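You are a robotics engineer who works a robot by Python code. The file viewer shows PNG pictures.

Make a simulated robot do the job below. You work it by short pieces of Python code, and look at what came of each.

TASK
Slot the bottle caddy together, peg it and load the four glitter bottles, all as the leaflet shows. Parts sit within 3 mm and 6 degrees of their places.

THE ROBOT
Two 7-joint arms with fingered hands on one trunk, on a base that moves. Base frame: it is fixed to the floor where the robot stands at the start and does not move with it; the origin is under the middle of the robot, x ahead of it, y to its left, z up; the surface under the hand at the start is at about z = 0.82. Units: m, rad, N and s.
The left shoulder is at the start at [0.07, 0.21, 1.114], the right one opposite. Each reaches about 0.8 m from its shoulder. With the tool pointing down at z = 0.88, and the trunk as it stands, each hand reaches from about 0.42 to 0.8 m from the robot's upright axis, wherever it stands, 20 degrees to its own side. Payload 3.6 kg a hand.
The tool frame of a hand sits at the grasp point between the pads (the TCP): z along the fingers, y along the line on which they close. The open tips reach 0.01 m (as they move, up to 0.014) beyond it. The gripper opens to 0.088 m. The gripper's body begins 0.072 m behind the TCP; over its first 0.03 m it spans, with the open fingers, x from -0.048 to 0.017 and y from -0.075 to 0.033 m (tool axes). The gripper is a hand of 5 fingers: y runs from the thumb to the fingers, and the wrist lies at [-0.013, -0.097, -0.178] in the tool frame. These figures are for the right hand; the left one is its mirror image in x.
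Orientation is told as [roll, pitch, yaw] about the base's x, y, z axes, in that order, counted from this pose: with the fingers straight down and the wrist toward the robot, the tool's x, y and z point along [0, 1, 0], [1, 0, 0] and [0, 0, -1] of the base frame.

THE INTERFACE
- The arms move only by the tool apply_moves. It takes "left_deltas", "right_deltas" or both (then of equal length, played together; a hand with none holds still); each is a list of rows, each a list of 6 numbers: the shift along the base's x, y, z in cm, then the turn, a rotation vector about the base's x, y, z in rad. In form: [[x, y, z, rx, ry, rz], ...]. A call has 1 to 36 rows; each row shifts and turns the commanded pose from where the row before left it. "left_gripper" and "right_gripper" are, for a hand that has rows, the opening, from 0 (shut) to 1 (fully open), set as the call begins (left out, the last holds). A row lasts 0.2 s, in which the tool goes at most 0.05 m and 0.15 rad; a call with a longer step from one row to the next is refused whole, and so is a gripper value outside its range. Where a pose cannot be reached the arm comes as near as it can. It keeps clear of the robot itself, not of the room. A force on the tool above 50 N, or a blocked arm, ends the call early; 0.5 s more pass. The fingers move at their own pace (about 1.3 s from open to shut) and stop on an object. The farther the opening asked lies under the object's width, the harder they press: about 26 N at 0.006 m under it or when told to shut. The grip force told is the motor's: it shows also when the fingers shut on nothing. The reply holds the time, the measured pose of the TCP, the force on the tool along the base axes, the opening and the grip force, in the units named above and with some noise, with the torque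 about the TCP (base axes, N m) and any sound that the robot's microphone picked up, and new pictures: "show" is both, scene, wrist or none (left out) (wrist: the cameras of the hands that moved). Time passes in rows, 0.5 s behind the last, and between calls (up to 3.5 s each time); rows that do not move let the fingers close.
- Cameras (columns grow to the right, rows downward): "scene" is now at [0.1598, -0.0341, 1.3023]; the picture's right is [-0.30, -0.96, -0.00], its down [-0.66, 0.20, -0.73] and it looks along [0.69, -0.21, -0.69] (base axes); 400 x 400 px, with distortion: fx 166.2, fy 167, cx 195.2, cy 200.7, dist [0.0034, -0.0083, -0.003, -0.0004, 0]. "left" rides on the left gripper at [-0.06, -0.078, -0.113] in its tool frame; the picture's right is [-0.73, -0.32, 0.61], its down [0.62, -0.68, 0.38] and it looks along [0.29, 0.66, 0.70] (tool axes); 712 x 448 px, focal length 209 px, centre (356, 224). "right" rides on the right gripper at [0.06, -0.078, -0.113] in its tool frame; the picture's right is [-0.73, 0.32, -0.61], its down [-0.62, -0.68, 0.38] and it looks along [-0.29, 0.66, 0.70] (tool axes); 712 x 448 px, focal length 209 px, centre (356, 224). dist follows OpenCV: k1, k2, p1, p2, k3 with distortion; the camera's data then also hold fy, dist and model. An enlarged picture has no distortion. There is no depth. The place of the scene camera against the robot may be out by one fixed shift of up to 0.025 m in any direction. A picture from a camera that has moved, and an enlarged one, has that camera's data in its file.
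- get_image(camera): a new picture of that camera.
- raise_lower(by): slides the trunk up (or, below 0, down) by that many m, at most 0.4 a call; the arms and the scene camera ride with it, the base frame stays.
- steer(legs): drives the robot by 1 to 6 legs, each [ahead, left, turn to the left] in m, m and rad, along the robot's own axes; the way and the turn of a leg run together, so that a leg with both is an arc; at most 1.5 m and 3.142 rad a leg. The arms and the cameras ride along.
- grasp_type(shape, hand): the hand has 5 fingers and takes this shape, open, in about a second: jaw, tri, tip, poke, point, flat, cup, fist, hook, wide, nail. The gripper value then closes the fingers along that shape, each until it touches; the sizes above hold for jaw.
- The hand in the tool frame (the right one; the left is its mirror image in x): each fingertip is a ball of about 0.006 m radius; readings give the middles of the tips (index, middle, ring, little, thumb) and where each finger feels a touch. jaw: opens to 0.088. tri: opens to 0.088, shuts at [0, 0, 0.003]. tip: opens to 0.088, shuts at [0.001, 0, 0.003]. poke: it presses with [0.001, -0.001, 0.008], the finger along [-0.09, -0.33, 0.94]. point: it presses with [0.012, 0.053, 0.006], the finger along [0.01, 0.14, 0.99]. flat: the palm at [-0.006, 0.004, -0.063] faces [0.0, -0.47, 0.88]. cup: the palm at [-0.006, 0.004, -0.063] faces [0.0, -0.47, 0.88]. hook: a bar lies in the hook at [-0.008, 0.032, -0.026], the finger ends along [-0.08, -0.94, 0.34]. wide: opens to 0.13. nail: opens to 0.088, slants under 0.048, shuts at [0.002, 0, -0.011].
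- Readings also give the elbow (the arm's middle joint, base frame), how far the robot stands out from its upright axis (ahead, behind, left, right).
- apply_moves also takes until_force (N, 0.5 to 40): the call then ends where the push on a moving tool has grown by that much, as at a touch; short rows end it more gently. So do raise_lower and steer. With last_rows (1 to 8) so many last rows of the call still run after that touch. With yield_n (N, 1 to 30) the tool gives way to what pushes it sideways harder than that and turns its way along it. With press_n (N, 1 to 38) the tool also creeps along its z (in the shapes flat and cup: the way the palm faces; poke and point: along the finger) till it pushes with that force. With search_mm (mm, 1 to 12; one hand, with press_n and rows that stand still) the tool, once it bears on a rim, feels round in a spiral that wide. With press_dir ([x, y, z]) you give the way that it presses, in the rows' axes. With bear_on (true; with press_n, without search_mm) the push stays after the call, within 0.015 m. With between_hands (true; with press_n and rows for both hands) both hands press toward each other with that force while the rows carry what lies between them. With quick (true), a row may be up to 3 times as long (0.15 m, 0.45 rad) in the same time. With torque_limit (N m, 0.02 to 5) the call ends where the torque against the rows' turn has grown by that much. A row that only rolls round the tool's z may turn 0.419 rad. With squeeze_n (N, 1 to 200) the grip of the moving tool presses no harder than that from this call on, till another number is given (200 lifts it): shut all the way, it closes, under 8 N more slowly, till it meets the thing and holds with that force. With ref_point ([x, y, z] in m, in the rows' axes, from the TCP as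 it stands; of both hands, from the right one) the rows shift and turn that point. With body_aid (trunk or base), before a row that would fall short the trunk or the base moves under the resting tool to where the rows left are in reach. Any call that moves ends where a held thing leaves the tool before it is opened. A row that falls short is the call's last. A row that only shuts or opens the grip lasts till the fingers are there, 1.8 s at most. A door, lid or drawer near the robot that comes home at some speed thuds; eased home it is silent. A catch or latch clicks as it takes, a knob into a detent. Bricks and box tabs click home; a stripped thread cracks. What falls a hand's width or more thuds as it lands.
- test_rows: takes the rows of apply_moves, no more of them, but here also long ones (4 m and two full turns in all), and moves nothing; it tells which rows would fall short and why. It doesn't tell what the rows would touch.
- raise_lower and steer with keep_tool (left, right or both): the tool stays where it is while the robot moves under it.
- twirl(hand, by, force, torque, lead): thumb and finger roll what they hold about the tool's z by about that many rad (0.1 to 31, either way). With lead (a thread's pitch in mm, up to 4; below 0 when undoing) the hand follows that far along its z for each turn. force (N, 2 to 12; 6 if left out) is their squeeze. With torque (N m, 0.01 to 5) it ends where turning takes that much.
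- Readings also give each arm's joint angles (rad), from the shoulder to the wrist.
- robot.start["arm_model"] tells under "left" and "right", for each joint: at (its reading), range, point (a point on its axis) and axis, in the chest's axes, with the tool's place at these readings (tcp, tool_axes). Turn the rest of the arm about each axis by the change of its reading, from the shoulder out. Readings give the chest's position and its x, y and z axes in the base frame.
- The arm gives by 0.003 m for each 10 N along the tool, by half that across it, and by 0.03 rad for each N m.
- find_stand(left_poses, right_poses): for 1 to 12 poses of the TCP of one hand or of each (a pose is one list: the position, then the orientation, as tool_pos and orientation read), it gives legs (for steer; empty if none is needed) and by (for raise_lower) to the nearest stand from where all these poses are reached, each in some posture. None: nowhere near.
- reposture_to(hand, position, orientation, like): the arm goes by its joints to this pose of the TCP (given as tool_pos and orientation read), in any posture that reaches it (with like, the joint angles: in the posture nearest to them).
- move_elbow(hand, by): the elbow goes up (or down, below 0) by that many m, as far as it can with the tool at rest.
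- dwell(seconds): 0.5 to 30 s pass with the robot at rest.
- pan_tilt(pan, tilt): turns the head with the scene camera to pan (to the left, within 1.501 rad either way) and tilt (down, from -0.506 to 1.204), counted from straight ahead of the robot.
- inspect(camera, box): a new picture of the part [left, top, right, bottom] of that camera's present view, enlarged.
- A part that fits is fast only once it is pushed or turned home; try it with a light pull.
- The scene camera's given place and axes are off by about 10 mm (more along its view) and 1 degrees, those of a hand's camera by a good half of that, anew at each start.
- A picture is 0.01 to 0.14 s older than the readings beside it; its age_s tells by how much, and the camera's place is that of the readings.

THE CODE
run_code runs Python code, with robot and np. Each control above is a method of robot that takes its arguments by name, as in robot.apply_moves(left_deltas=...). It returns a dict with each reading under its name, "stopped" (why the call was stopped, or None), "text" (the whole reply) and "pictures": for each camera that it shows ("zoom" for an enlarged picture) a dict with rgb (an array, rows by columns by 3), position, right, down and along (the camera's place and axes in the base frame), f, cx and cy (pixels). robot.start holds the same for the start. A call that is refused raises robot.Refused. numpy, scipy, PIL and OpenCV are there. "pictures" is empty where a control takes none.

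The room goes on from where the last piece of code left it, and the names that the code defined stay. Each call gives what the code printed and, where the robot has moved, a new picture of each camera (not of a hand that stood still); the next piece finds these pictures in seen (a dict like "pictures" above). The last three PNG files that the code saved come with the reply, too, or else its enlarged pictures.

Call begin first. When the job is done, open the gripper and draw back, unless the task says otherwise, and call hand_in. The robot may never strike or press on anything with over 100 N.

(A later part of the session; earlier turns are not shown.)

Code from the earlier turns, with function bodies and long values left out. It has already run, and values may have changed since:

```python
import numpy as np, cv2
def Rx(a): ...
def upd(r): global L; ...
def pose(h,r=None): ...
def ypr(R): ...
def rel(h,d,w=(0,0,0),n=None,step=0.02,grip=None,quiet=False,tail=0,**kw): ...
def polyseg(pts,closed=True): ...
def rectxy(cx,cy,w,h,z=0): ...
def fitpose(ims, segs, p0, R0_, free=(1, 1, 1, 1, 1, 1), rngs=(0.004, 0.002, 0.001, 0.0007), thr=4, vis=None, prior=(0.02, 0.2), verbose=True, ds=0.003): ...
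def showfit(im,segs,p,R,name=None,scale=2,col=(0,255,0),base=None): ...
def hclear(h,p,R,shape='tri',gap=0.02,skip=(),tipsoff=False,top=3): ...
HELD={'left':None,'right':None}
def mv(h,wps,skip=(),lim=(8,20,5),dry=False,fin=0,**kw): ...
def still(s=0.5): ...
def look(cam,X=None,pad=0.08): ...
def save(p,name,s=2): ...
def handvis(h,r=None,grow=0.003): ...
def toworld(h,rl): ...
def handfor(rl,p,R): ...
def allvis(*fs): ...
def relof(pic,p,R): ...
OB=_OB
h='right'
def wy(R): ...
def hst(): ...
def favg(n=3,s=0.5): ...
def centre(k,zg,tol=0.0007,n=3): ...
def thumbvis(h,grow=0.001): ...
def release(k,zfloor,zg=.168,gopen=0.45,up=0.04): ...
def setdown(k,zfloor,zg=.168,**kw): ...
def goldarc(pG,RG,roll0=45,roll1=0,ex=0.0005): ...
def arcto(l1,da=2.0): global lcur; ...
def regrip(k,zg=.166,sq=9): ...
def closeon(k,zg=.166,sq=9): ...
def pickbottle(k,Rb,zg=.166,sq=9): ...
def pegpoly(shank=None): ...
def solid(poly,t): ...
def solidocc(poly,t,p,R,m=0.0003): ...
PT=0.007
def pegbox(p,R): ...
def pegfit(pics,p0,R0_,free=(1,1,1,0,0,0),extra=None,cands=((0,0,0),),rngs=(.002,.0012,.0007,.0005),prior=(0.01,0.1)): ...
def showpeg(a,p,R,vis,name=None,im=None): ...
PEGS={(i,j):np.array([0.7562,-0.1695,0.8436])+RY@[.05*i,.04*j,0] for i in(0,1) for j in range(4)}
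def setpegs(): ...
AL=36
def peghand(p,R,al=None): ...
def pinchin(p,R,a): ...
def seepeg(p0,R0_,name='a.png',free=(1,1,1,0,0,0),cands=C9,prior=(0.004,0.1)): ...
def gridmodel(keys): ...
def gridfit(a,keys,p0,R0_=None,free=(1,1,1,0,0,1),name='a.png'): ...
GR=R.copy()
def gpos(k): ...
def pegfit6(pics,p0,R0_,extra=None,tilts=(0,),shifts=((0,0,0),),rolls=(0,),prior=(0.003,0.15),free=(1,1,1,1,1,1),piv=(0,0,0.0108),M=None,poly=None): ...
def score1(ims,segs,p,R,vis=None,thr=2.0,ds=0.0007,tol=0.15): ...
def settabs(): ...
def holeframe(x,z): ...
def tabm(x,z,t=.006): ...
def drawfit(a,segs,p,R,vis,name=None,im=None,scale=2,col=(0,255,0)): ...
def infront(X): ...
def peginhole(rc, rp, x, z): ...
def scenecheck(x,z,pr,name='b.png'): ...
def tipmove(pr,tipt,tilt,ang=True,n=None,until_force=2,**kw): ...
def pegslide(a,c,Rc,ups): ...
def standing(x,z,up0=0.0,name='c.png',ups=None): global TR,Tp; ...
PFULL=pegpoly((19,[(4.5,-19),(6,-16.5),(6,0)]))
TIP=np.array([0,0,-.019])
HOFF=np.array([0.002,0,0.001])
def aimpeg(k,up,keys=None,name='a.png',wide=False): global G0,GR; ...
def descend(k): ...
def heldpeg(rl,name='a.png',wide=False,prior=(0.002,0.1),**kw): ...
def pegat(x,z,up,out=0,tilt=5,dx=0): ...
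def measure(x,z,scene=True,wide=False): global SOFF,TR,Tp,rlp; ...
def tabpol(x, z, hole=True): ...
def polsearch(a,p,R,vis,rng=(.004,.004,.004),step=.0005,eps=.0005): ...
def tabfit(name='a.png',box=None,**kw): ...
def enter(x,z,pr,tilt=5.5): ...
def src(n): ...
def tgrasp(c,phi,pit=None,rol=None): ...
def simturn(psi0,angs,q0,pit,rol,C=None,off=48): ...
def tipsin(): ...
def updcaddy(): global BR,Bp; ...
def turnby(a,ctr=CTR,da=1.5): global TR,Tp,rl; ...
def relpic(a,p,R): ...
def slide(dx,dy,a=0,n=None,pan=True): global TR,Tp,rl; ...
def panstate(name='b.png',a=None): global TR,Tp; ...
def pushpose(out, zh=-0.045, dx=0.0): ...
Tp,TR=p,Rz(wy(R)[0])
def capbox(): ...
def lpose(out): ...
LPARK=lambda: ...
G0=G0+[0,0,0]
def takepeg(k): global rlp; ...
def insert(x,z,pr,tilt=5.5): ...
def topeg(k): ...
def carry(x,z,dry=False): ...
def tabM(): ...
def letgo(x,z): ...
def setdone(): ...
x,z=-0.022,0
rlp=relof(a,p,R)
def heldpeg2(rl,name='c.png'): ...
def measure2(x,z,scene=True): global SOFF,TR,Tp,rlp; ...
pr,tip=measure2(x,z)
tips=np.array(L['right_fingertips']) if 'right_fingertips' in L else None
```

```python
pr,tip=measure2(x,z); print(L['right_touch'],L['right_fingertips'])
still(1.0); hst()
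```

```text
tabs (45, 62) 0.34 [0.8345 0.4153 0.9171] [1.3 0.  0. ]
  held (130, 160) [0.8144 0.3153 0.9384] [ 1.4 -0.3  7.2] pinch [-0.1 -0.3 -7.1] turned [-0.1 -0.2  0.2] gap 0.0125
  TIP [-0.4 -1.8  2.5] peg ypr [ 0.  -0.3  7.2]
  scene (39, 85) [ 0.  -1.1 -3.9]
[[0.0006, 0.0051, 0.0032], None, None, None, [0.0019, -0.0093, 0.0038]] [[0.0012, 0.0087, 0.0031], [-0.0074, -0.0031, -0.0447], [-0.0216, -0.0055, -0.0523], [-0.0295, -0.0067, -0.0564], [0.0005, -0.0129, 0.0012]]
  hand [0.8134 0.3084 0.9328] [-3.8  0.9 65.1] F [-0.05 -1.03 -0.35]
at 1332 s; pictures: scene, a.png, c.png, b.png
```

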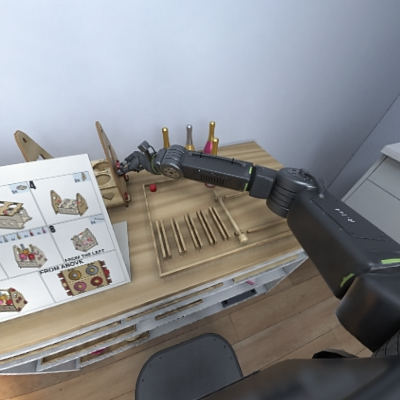

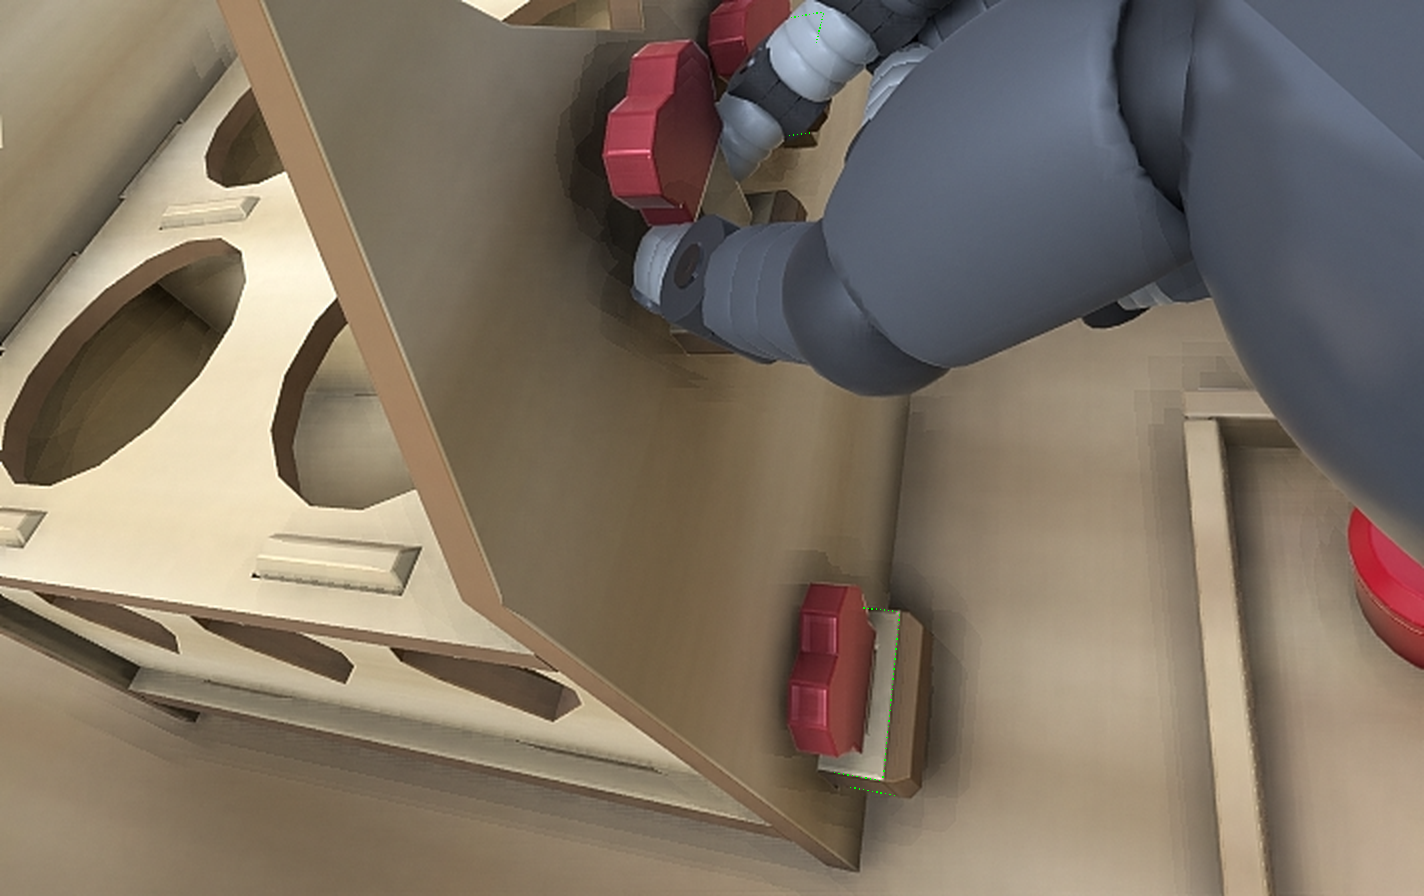

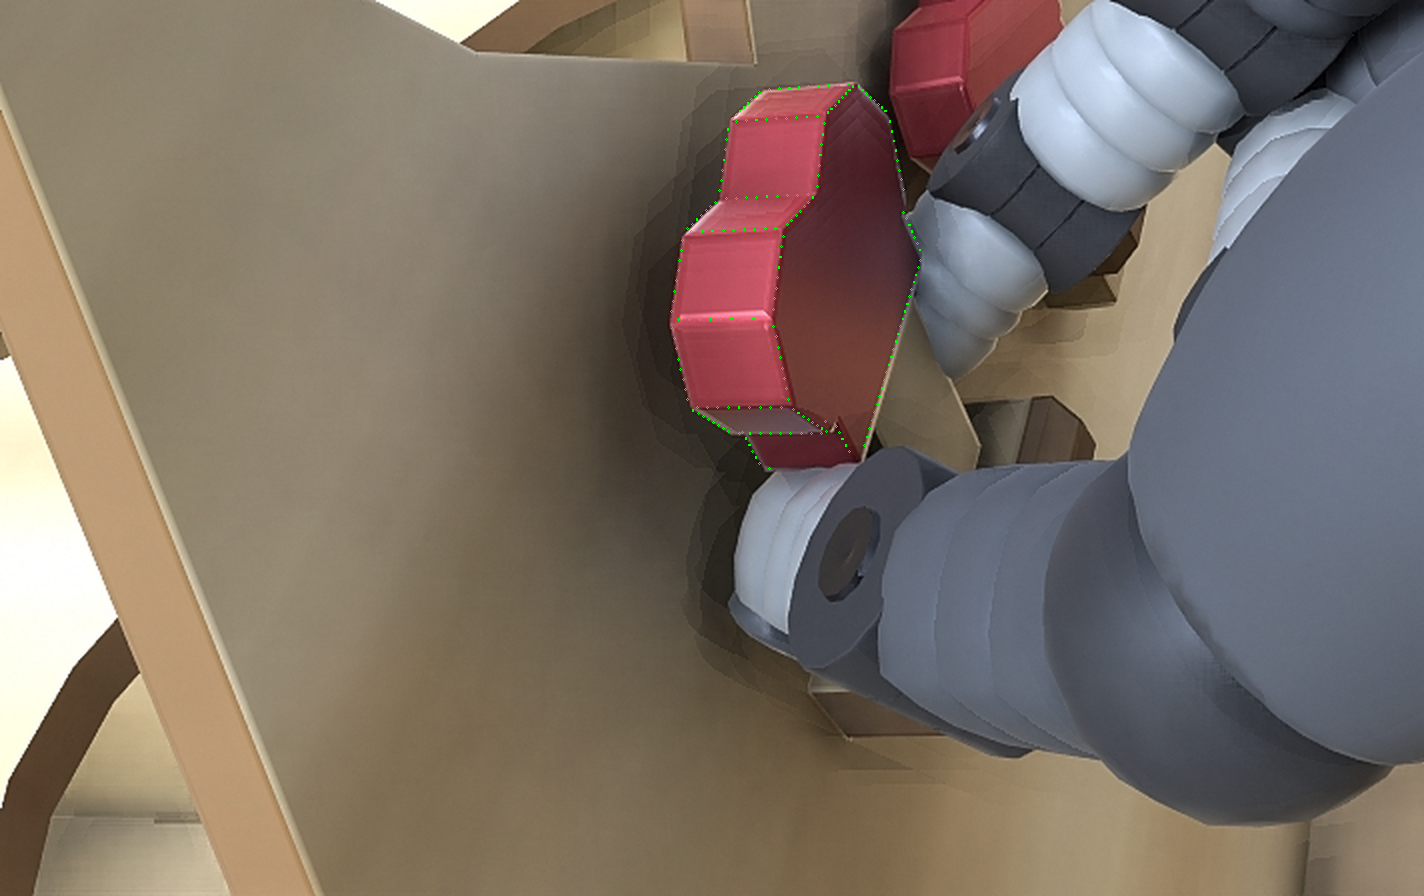

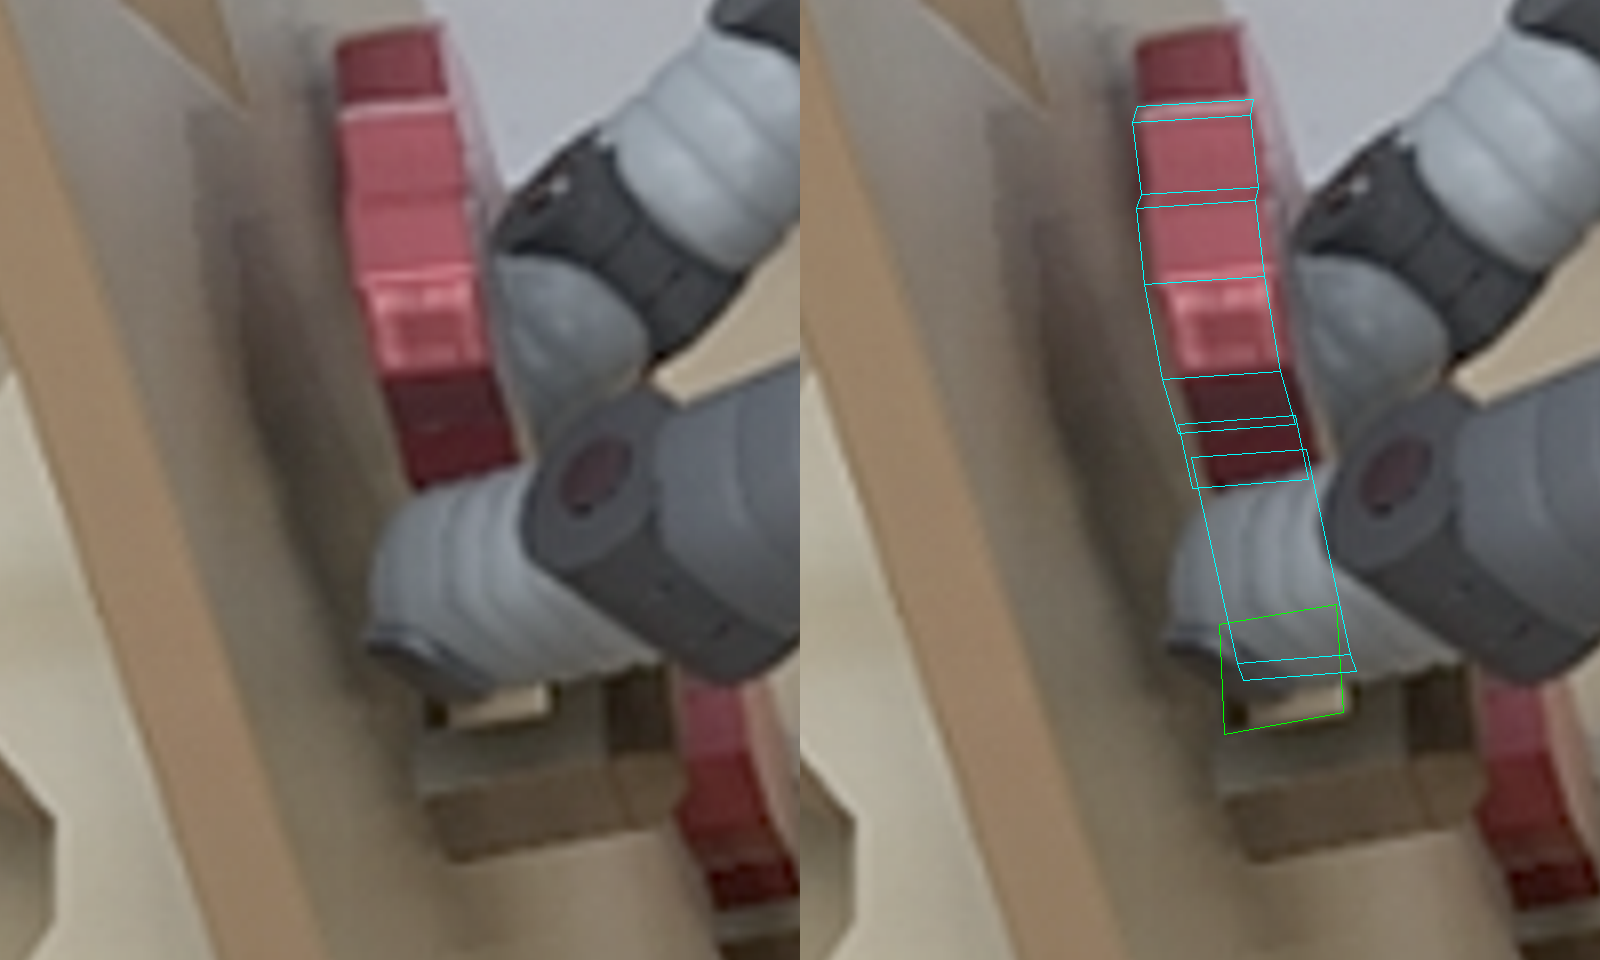

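```python
rel(h,TR@[0,-0.008,0.002],n=2,tail=0,quiet=True); rel(h,TR@[-0.004,-0.015,0.015],n=3,tail=1,until_force=3,quiet=True); hst()
print(HOFF,AL)
kp=(1,2)
ph,Rh=handfor(rlp,gpos(kp)+[0,0,0.019+0.012],GR); print(ph,ypr(Rh) if False else '')
p0,R0_=pose(h)
wps=[(p0+[-0.025,-0.015,0.025],R0_),(np.array([0.68,0.14,1.04]),Rh),(np.array([0.68,-0.08,1.02]),Rh),(ph+[-0.01,-0.015,0.05],Rh),(ph,Rh)]
mv(h,wps,dry=True)
ph2,_=handfor(rlp,gpos(kp)+[0,0,0.019-0.006],GR); print(hclear(h,ph2,Rh,'tip',0.012,top=5))
```

```text
hand [0.8109 0.2863 0.9485] [-3.8  0.8 65.1] F [ 0.66 -0.25 -0.6 ] 
[0.002 0.    0.001] 36
[ 0.8053 -0.0954  0.8691] 
check {'hand': (10, 'block', 37), 'arm': (87, 'block'), 'held': (10, 'block'), 'margin': 0.37, 'err': 0.0002, 'q': array([ 1.11,  0.98, -1.2 ,  0.96,  2.49, -0.84, -0.17])} 
[(-8, 'block', 37), (5, 'tray', 36), (31, 'peg13', 39), (40, 'peg03', 39), (63, 'red', 39)]
at 1335 s; pictures: scene, right
```

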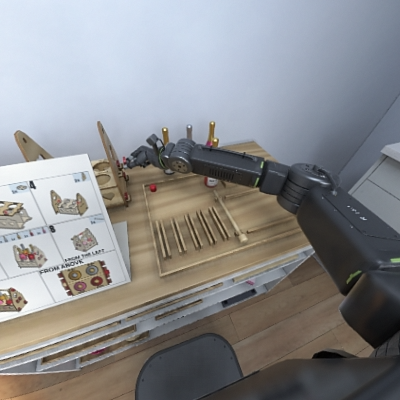

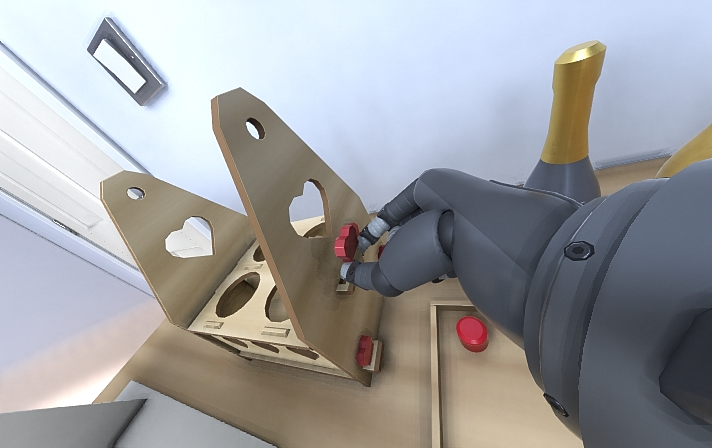

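```python
p0,R0_=pose(h)
for k in [(1,0),(0,0),(1,1),(0,1)]:
  for tl in (0,-3):
    ph,Rh=handfor(rlp,gpos(k)+[0,0,0.019+0.012],GR@Rx(tl))
    wps=[(p0+[-0.025,-0.015,0.025],R0_),(np.array([0.68,0.14,1.04]),Rh),(np.array([0.68,-0.08,1.02]),Rh),(ph+[-0.01,-0.015,0.05],Rh),(ph,Rh)]
    print(k,tl); mv(h,wps,dry=True)
    print('   ',hclear(h,ph-[0,0,0.018],Rh,'tip',0.012,top=3),hclear(h,ph-[0,0,0.018],Rh,'tip',0.012,top=3,tipsoff=True))
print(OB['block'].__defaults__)
```

```text
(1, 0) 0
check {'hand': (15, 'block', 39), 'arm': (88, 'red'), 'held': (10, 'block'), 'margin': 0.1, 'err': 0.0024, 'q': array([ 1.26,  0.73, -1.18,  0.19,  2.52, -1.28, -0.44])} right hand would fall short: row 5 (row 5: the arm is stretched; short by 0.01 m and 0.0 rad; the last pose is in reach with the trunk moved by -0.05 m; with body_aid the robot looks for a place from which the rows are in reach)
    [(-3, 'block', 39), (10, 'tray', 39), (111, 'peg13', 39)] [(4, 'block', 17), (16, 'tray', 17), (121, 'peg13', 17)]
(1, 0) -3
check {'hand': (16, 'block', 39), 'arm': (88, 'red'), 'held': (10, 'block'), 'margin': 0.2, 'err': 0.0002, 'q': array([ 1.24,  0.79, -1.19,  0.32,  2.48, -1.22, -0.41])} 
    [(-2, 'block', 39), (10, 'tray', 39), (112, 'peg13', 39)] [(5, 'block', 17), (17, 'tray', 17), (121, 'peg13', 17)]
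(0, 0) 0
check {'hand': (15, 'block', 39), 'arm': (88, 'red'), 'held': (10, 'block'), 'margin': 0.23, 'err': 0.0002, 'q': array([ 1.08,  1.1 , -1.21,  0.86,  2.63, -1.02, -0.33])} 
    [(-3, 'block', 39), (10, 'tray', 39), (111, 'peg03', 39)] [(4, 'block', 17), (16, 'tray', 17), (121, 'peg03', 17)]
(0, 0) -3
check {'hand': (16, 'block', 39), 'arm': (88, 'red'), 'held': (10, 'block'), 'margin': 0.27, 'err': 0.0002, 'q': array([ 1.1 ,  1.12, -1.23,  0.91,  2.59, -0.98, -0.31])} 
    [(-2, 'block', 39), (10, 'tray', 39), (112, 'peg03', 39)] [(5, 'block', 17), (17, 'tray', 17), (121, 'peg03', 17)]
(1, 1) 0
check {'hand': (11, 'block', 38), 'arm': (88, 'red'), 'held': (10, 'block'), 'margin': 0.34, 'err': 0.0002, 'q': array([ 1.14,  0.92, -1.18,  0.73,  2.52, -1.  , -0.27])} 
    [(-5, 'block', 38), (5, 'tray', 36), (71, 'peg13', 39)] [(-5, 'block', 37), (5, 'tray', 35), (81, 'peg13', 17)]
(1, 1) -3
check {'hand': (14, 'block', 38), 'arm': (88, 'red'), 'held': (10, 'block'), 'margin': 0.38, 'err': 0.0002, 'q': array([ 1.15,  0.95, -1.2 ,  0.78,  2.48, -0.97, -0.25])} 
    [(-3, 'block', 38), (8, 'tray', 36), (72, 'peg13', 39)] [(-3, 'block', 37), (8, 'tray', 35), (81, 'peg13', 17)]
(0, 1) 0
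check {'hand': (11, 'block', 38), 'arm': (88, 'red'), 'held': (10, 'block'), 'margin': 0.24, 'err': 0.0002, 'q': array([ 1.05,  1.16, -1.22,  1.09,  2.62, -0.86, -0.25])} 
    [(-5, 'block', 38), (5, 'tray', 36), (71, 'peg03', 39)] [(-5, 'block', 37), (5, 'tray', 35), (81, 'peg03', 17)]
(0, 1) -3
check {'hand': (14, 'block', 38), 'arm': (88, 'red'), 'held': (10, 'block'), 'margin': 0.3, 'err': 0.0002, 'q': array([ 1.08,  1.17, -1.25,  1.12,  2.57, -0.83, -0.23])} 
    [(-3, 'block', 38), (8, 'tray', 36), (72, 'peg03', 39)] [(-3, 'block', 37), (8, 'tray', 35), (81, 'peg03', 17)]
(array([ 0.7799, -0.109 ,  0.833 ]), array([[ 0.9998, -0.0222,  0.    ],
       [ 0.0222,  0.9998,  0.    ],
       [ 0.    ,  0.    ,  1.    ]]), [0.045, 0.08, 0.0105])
at 1335 s; pictures: scene
```

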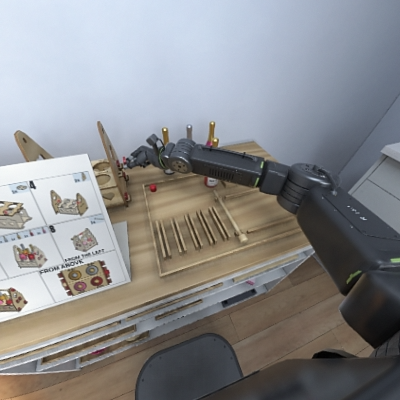

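```python
kp=(0,0)
ph,Rh=handfor(rlp,gpos(kp)+[0,0,0.019+0.012],GR@Rx(-1))
wps=[(p0+[-0.025,-0.015,0.025],R0_),(np.array([0.68,0.14,1.04]),Rh),(np.array([0.68,-0.08,1.02]),Rh),(ph+[-0.01,-0.015,0.05],Rh),(ph,Rh)]
mv(h,wps,step=0.025,astep=0.08); still(0.5)
rlp,s2,a2=heldpeg2(rlp)
def holesM(keys,w=.0126,t=.0076):
    return sum([polyseg(rectxy(0.05*i,0.04*j,w,t,0)) for i,j in keys],[])
ALLK=[(i,j) for i in(0,1) for j in range(4)]
a=look(h,np.array([G0+GR@[x_,y_,z_] for x_ in(-.03,.075) for y_ in(-.02,.065) for z_ in(0,.01)]),pad=0.0)
showfit(a,holesM([k for k in ALLK if k not in PEGS]),G0,GR,'a.png')
```

```text
check {'hand': (16, 'block', 39), 'arm': (88, 'red'), 'held': (10, 'block'), 'margin': 0.24, 'err': 0.0002, 'q': array([ 1.09,  1.11, -1.22,  0.88,  2.62, -1.01, -0.32])} 
t=1341.7 stop=None baseT=(0.165,0.253,-0.6) chest_z=1.0785
 right: p=[ 0.7546 -0.1778  0.8699] ypr=[-4.2  0.1 56.8] F=[-0.1  0.4  0.5] M=[0.01 0.01 0.03] gap=0.0077 gf=2.7 el=[ 0.377 -0.223  1.007] q=[ 1.01  1.1  -1.04  0.9   2.5  -1.03 -0.26]
  | right_touch: [[0.001, 0.0037, 0.0033], -, -, -, [0.0012, -0.0082, 0.0033]]
  | stops so far: 1
  arm clear (121, 'tray')
  held (123, 163) [ 0.7566 -0.1687  0.8735] [-2.2  0.5 -6.6] pinch [-0.2 -1.3 -6.5] turned [-5.7  0.8 -3.4] gap 0.0077
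at 1342 s; pictures: scene, right, c.png, a.png
```

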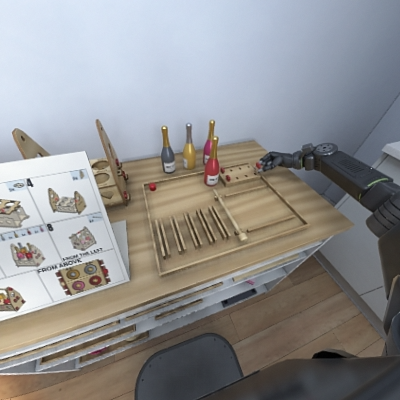

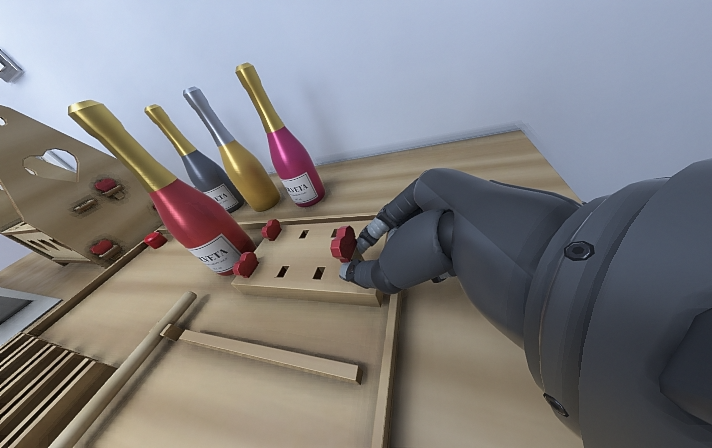

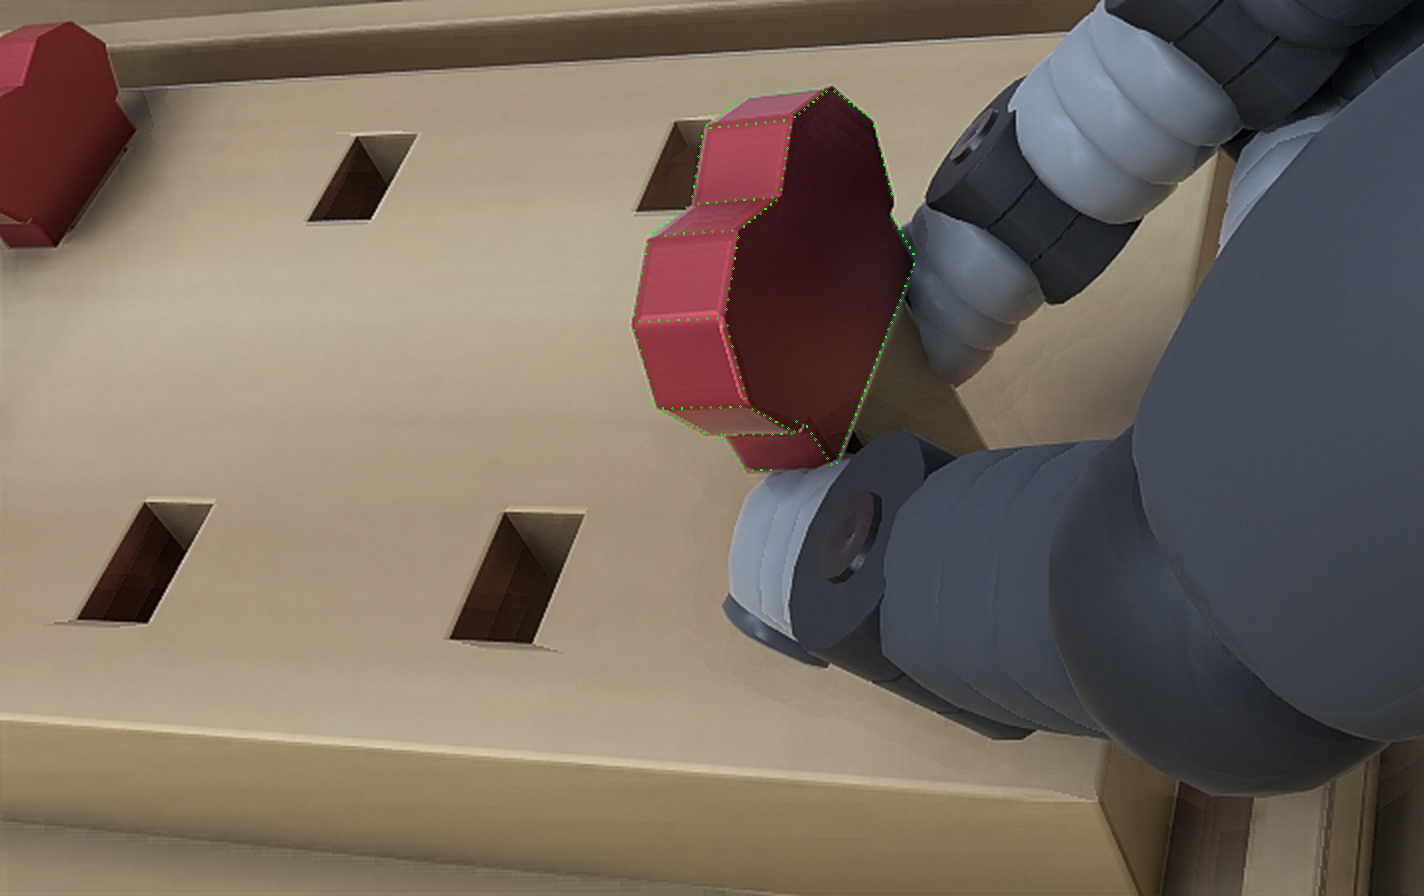

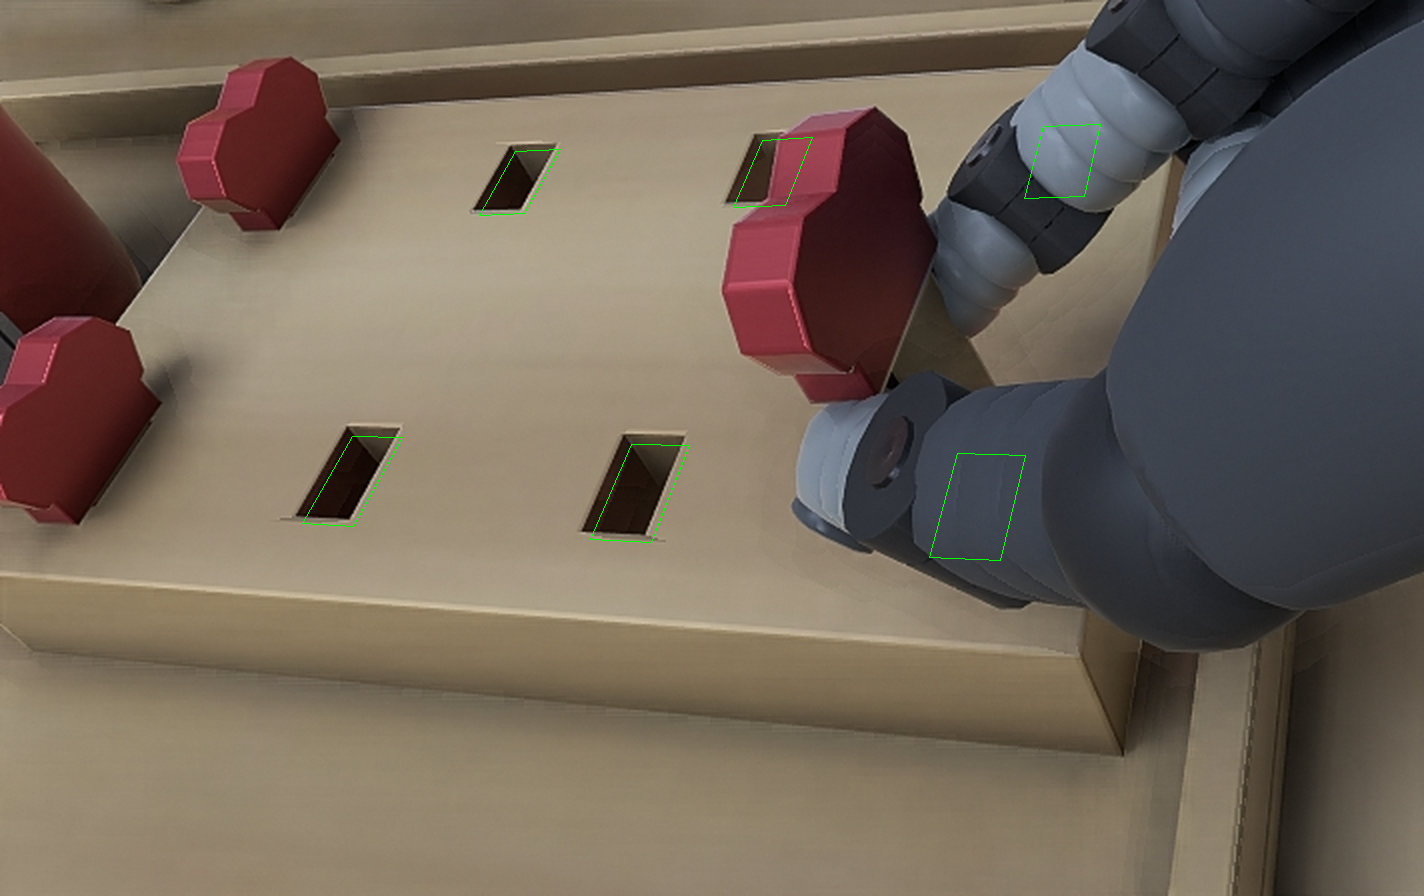

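```python
def blockfit(name='a.png'):
    global G0,GR
    a=look(h,np.array([G0+GR@[x_,y_,z_] for x_ in(-.024,.07) for y_ in(-.02,.095) for z_ in(0,.005)]),pad=0.0)
    M=holesM([k for k in ALLK if k not in PEGS],.013,.008)
    occ=[solidocc(PFULL,PT,*toworld(h,rlp),m=-0.001)] if HELD[h] is not None else []
    hv=allvis(handvis(h,grow=0.0),thumbvis(h,grow=0.001),*occ)
    p,R=fitpose([a],M,G0,GR,vis=hv,thr=2.5,verbose=False,ds=0.001,rngs=(.002,.0012,.0007,.0005),free=(1,1,1,0,0,1),prior=(0.003,0.05))
    s=score1([a],M,p,R,hv,ds=0.001,tol=0.35)
    if name: drawfit(a,M,p,R,hv,name)
    print('  block',s,p.round(4),wy(R).round(1)); assert s[0]>0.5*s[1]; G0,GR=p,R; return relof(a,p,R)
def measureb(k):
    global rlp
    rc=blockfit(); rlp,s2,a2=heldpeg2(rlp); assert s2[0]>0.6*s2[1]
    pr=(rc[1].T@(rlp[0]-rc[0])-[0.05*k[0],0.04*k[1],0],rc[1].T@rlp[1]); tip=pr[0]+pr[1]@TIP
    print('  TIP',(tip*1000).round(1),'peg ypr',wy(pr[1]).round(1)); return pr,tip
pr,tip=measureb(kp)
tipmove(pr,[0,0,0.003],-2); assert not L['stopped']
pr,tip=measureb(kp)
```

```text
block (125, 141) [ 0.7582 -0.1685  0.8429] [1.3 0.  0. ]
  held (125, 163) [ 0.7565 -0.1687  0.8735] [-2.2  0.6 -6.6] pinch [-0.2 -1.2 -6.5] turned [0.  0.1 0. ] gap 0.0077
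  TIP [-2.  -2.3 11.7] peg ypr [-3.5  0.6 -6.6]
  hand [ 0.7581 -0.1777  0.8615] [-0.5 -0.4 61.6] F [-0.19 -0.35 -0.18] 
  block (126, 151) [ 0.7571 -0.1688  0.8441] [1.3 0.  0. ]
  held (127, 161) [ 0.7577 -0.1681  0.8662] [ 1.5 -0.4 -2.5] pinch [-0.2 -1.1 -6.6] turned [-0.4 -0.3  0.1] gap 0.0077
  TIP [ 0.7 -0.1  3.1] peg ypr [ 0.2 -0.4 -2.5]
at 1344 s; pictures: scene, right, a.png, c.png
```

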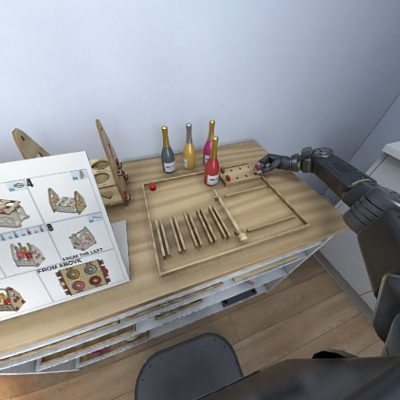

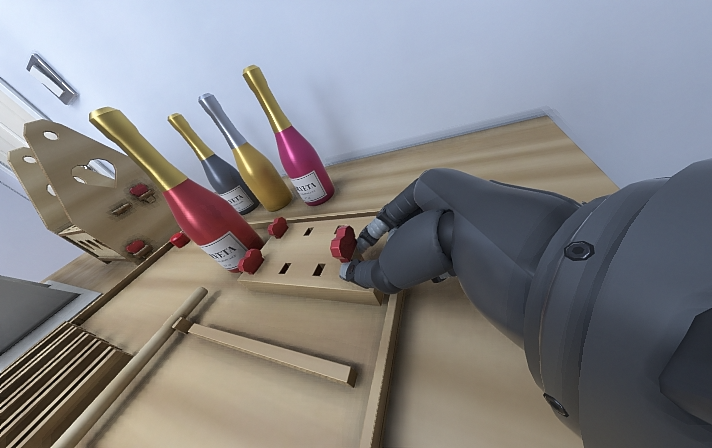

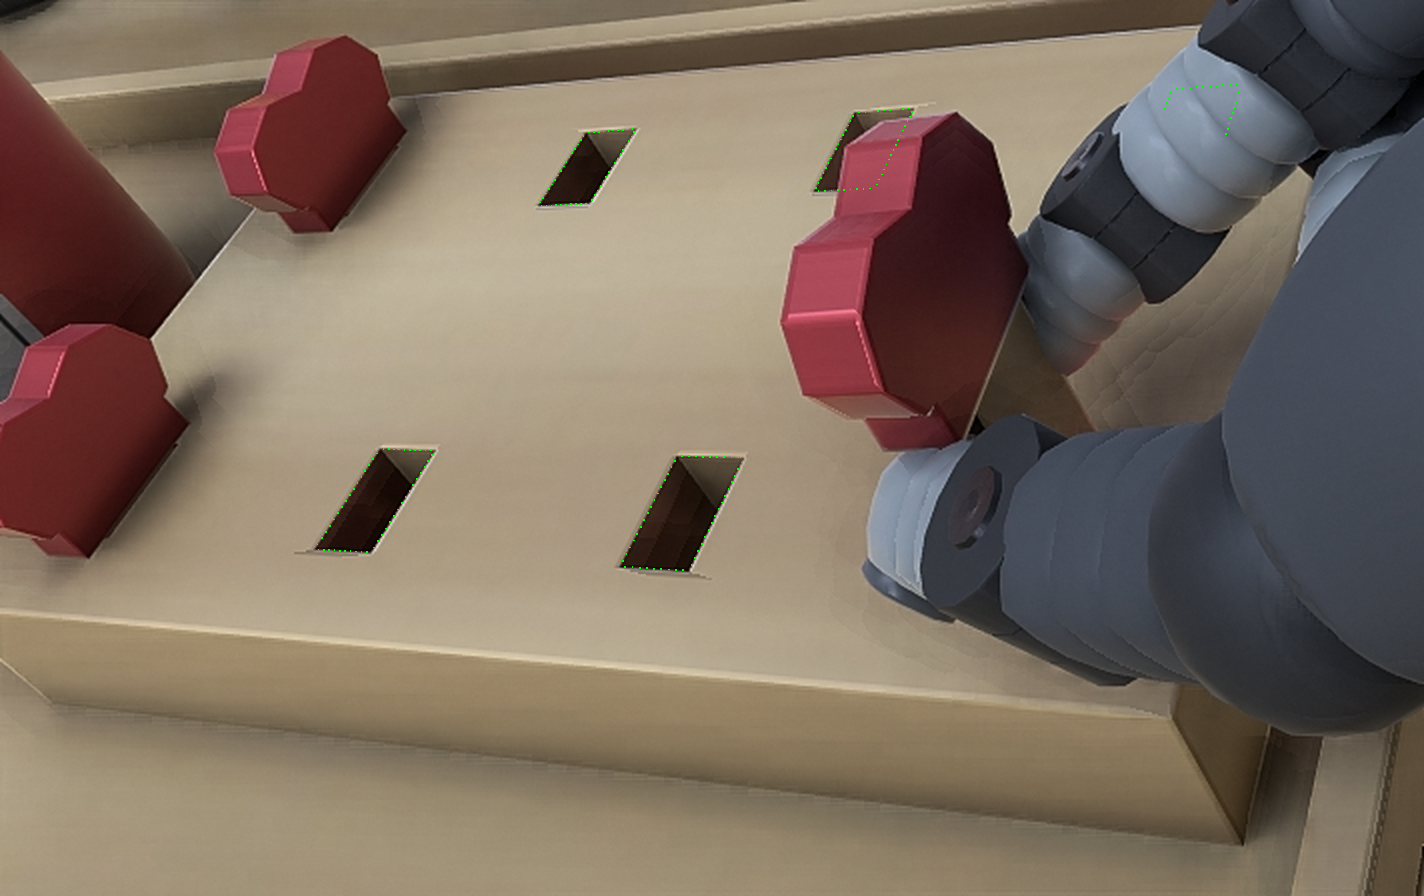

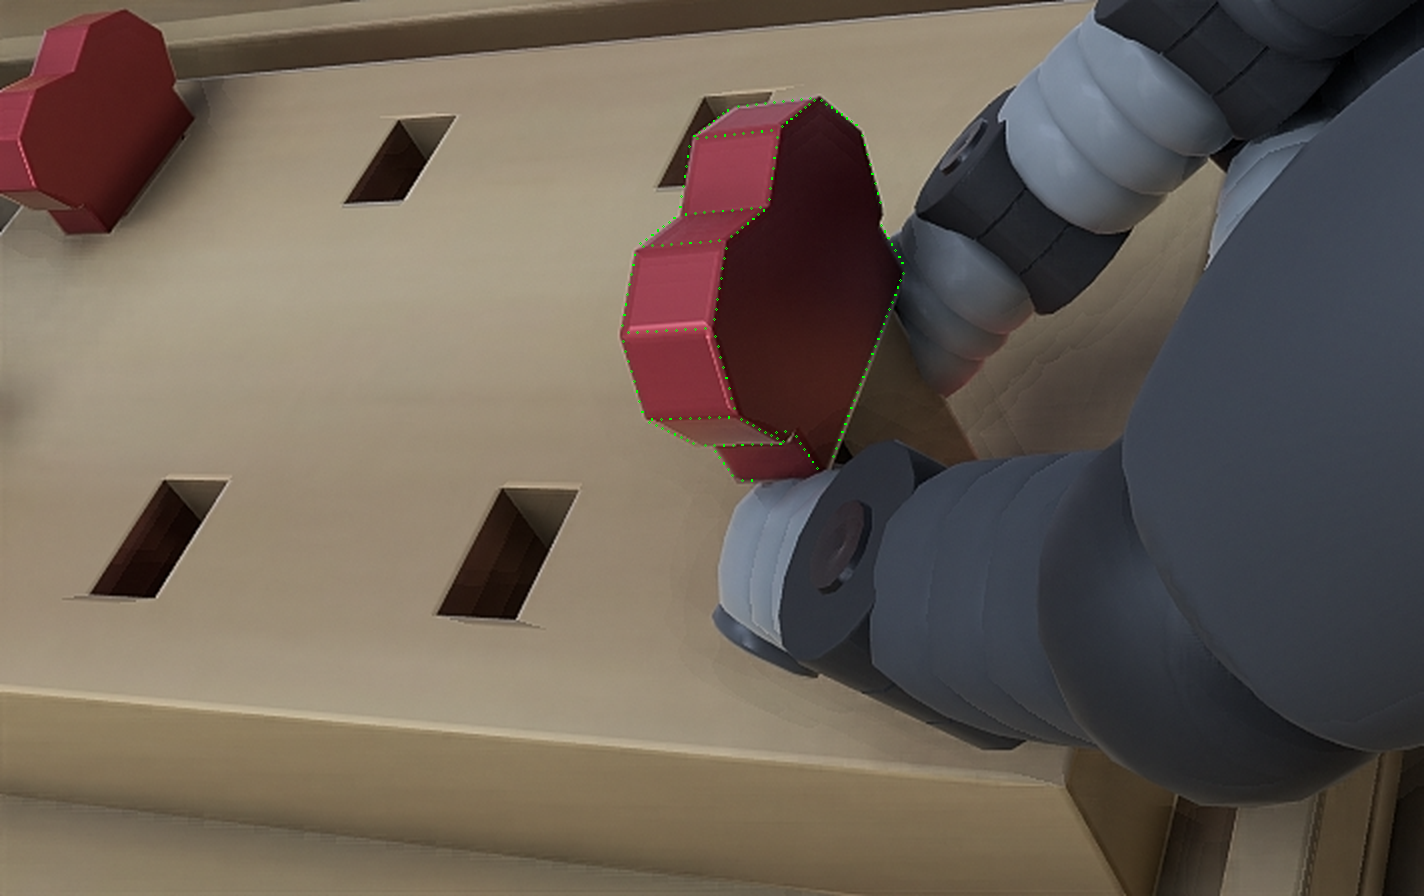

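```python
rel(h,GR@[-0.0004,0,-0.0055],n=6,tail=3,until_force=1.5,quiet=True); hst()
pr,tip=measureb(kp)
if not L['stopped'] and tip[2]<-0.001 and abs(tip[1])<0.001:
    rel(h,GR@[-0.3*tip[0],0,-0.0062-tip[2]],n=5,tail=3,until_force=2,quiet=True); hst()
    pr,tip=measureb(kp)
```

```text
hand [ 0.7581 -0.1768  0.8554] [-0.5 -0.4 61.6] F [ 0.36 -0.18  0.39] 
  block (150, 163) [ 0.7563 -0.1686  0.845 ] [1.2 0.  0. ]
  held (124, 164) [ 0.7564 -0.1679  0.8615] [ 1.2 -0.9 -1.8] pinch [-0.3 -1.2 -6.7] turned [ 0.6 -0.5 -0.3] gap 0.0078
  TIP [ 0.4  0.1 -2.5] peg ypr [-0.1 -0.9 -1.8]
  hand [ 0.7577 -0.178   0.852 ] [-0.5 -0.4 61.6] F [ 0.49 -0.35  1.31] 
  block (158, 170) [ 0.7571 -0.1696  0.8445] [1.3 0.  0. ]
  held (113, 160) [ 0.7578 -0.1689  0.8577] [ 0.4  0.2 -1.4] pinch [-0.6 -1.6 -6.5] turned [ 0.4  1.1 -0.8] gap 0.0078
  TIP [ 0.6  0.2 -5.8] peg ypr [-0.9  0.2 -1.4]
at 1348 s; pictures: scene, right, a.png, c.png
```

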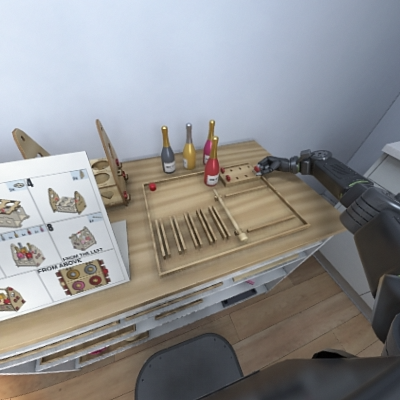

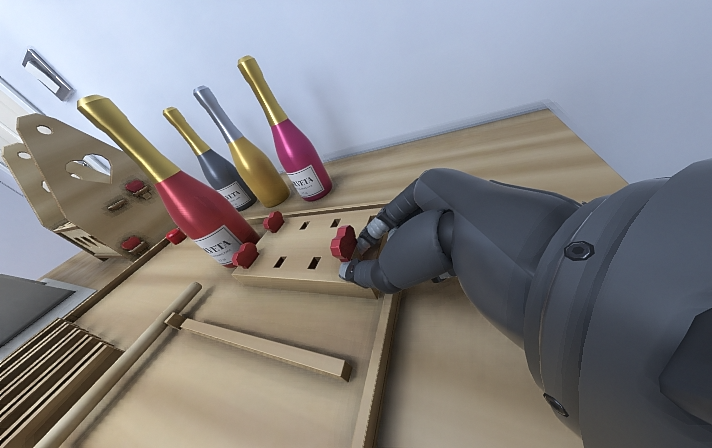

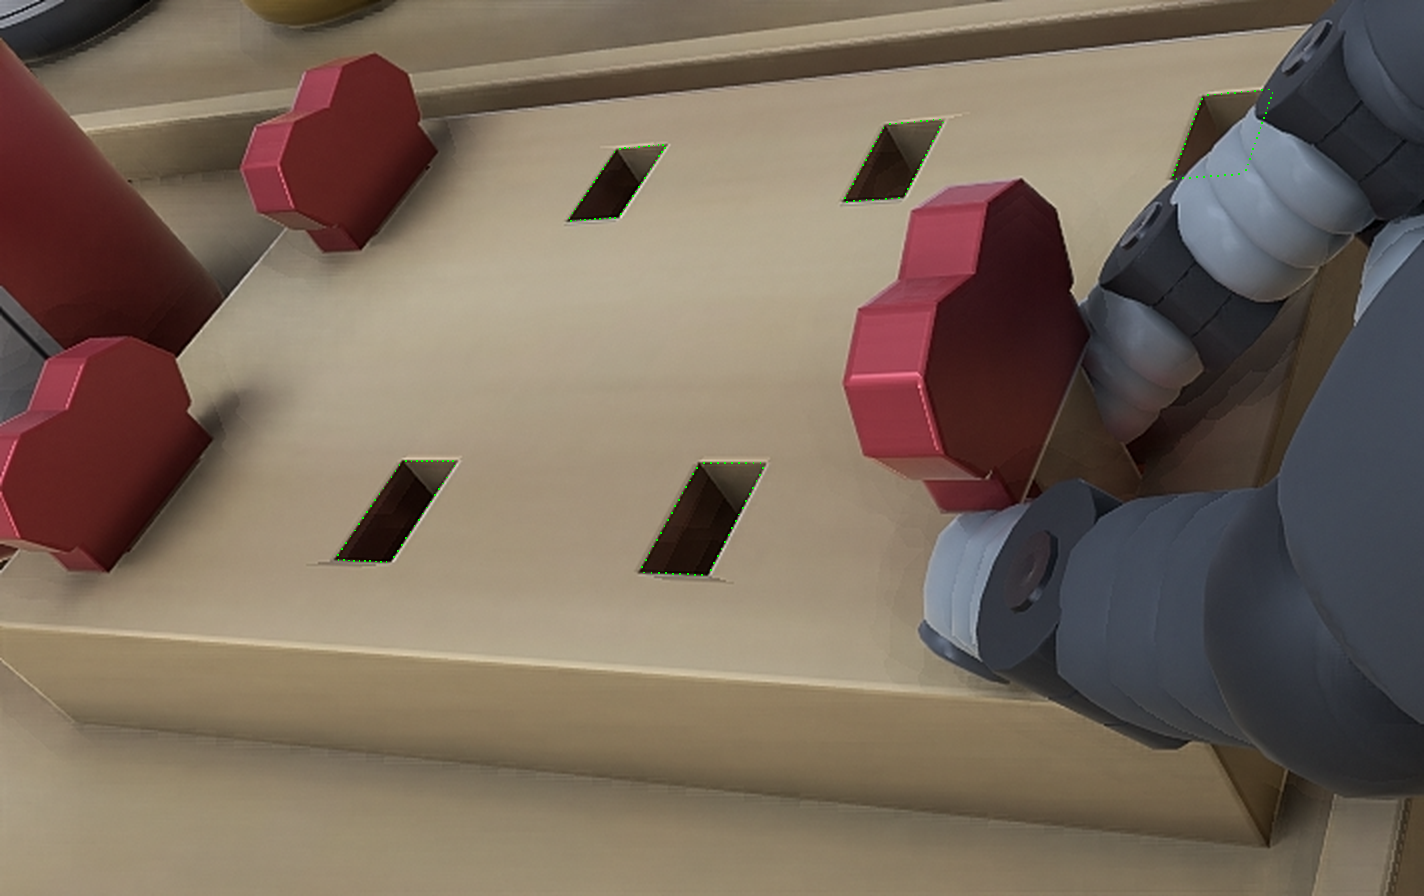

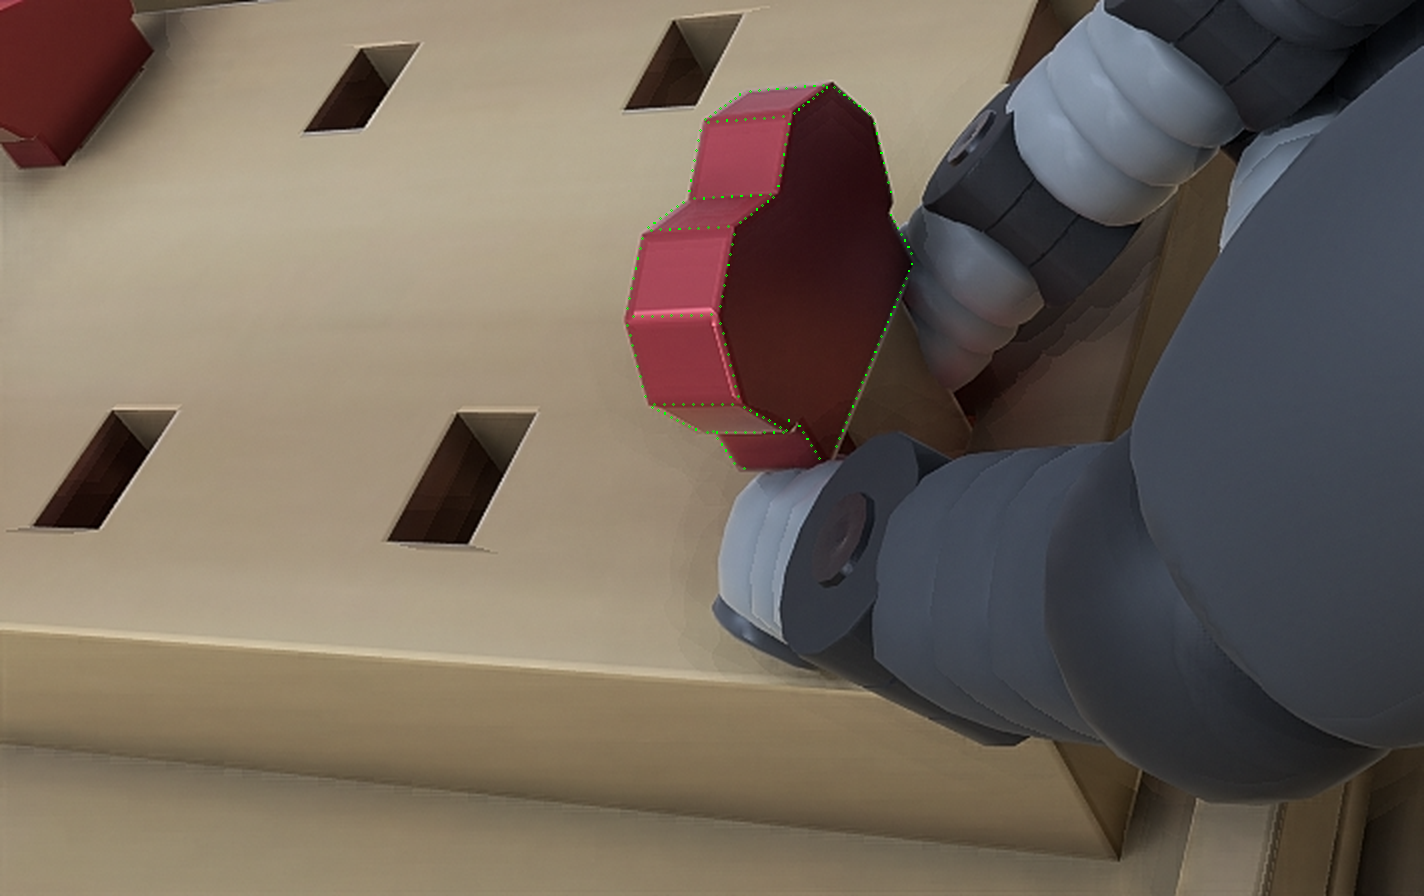

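```python
rel(h,[0,0,0.001],n=4,grip=0.38,quiet=True); HELD[h]=None; hst()
save(look(h,pegbox(gpos(kp),GR),pad=0.0),'b.png',1)
rel(h,GR@[0,-0.008,0.012],n=3,until_force=2,quiet=True); hst()
rel(h,GR@[0,-0.006,0.02],n=3,tail=2,until_force=2,quiet=True); hst()
print(PEGS)
save(look(h,pegbox(gpos(kp),GR),pad=0.0),'c.png',2)
```

```text
hand [ 0.7571 -0.1763  0.8531] [-0.5 -0.4 61.6] F [0.02 0.45 1.5 ] 
  hand [ 0.7588 -0.1842  0.8652] [-0.5 -0.3 61.4] F [-0.52 -1.54 -0.6 ] 
  hand [ 0.7577 -0.1902  0.8846] [-0.5 -0.3 61.5] F [ 0.22  0.13 -0.09] 
{(0, 3): array([ 0.7536, -0.0492,  0.8426]), (1, 3): array([ 0.8036, -0.048 ,  0.8426])}
at 1354 s; pictures: scene, right, b.png, c.png
```

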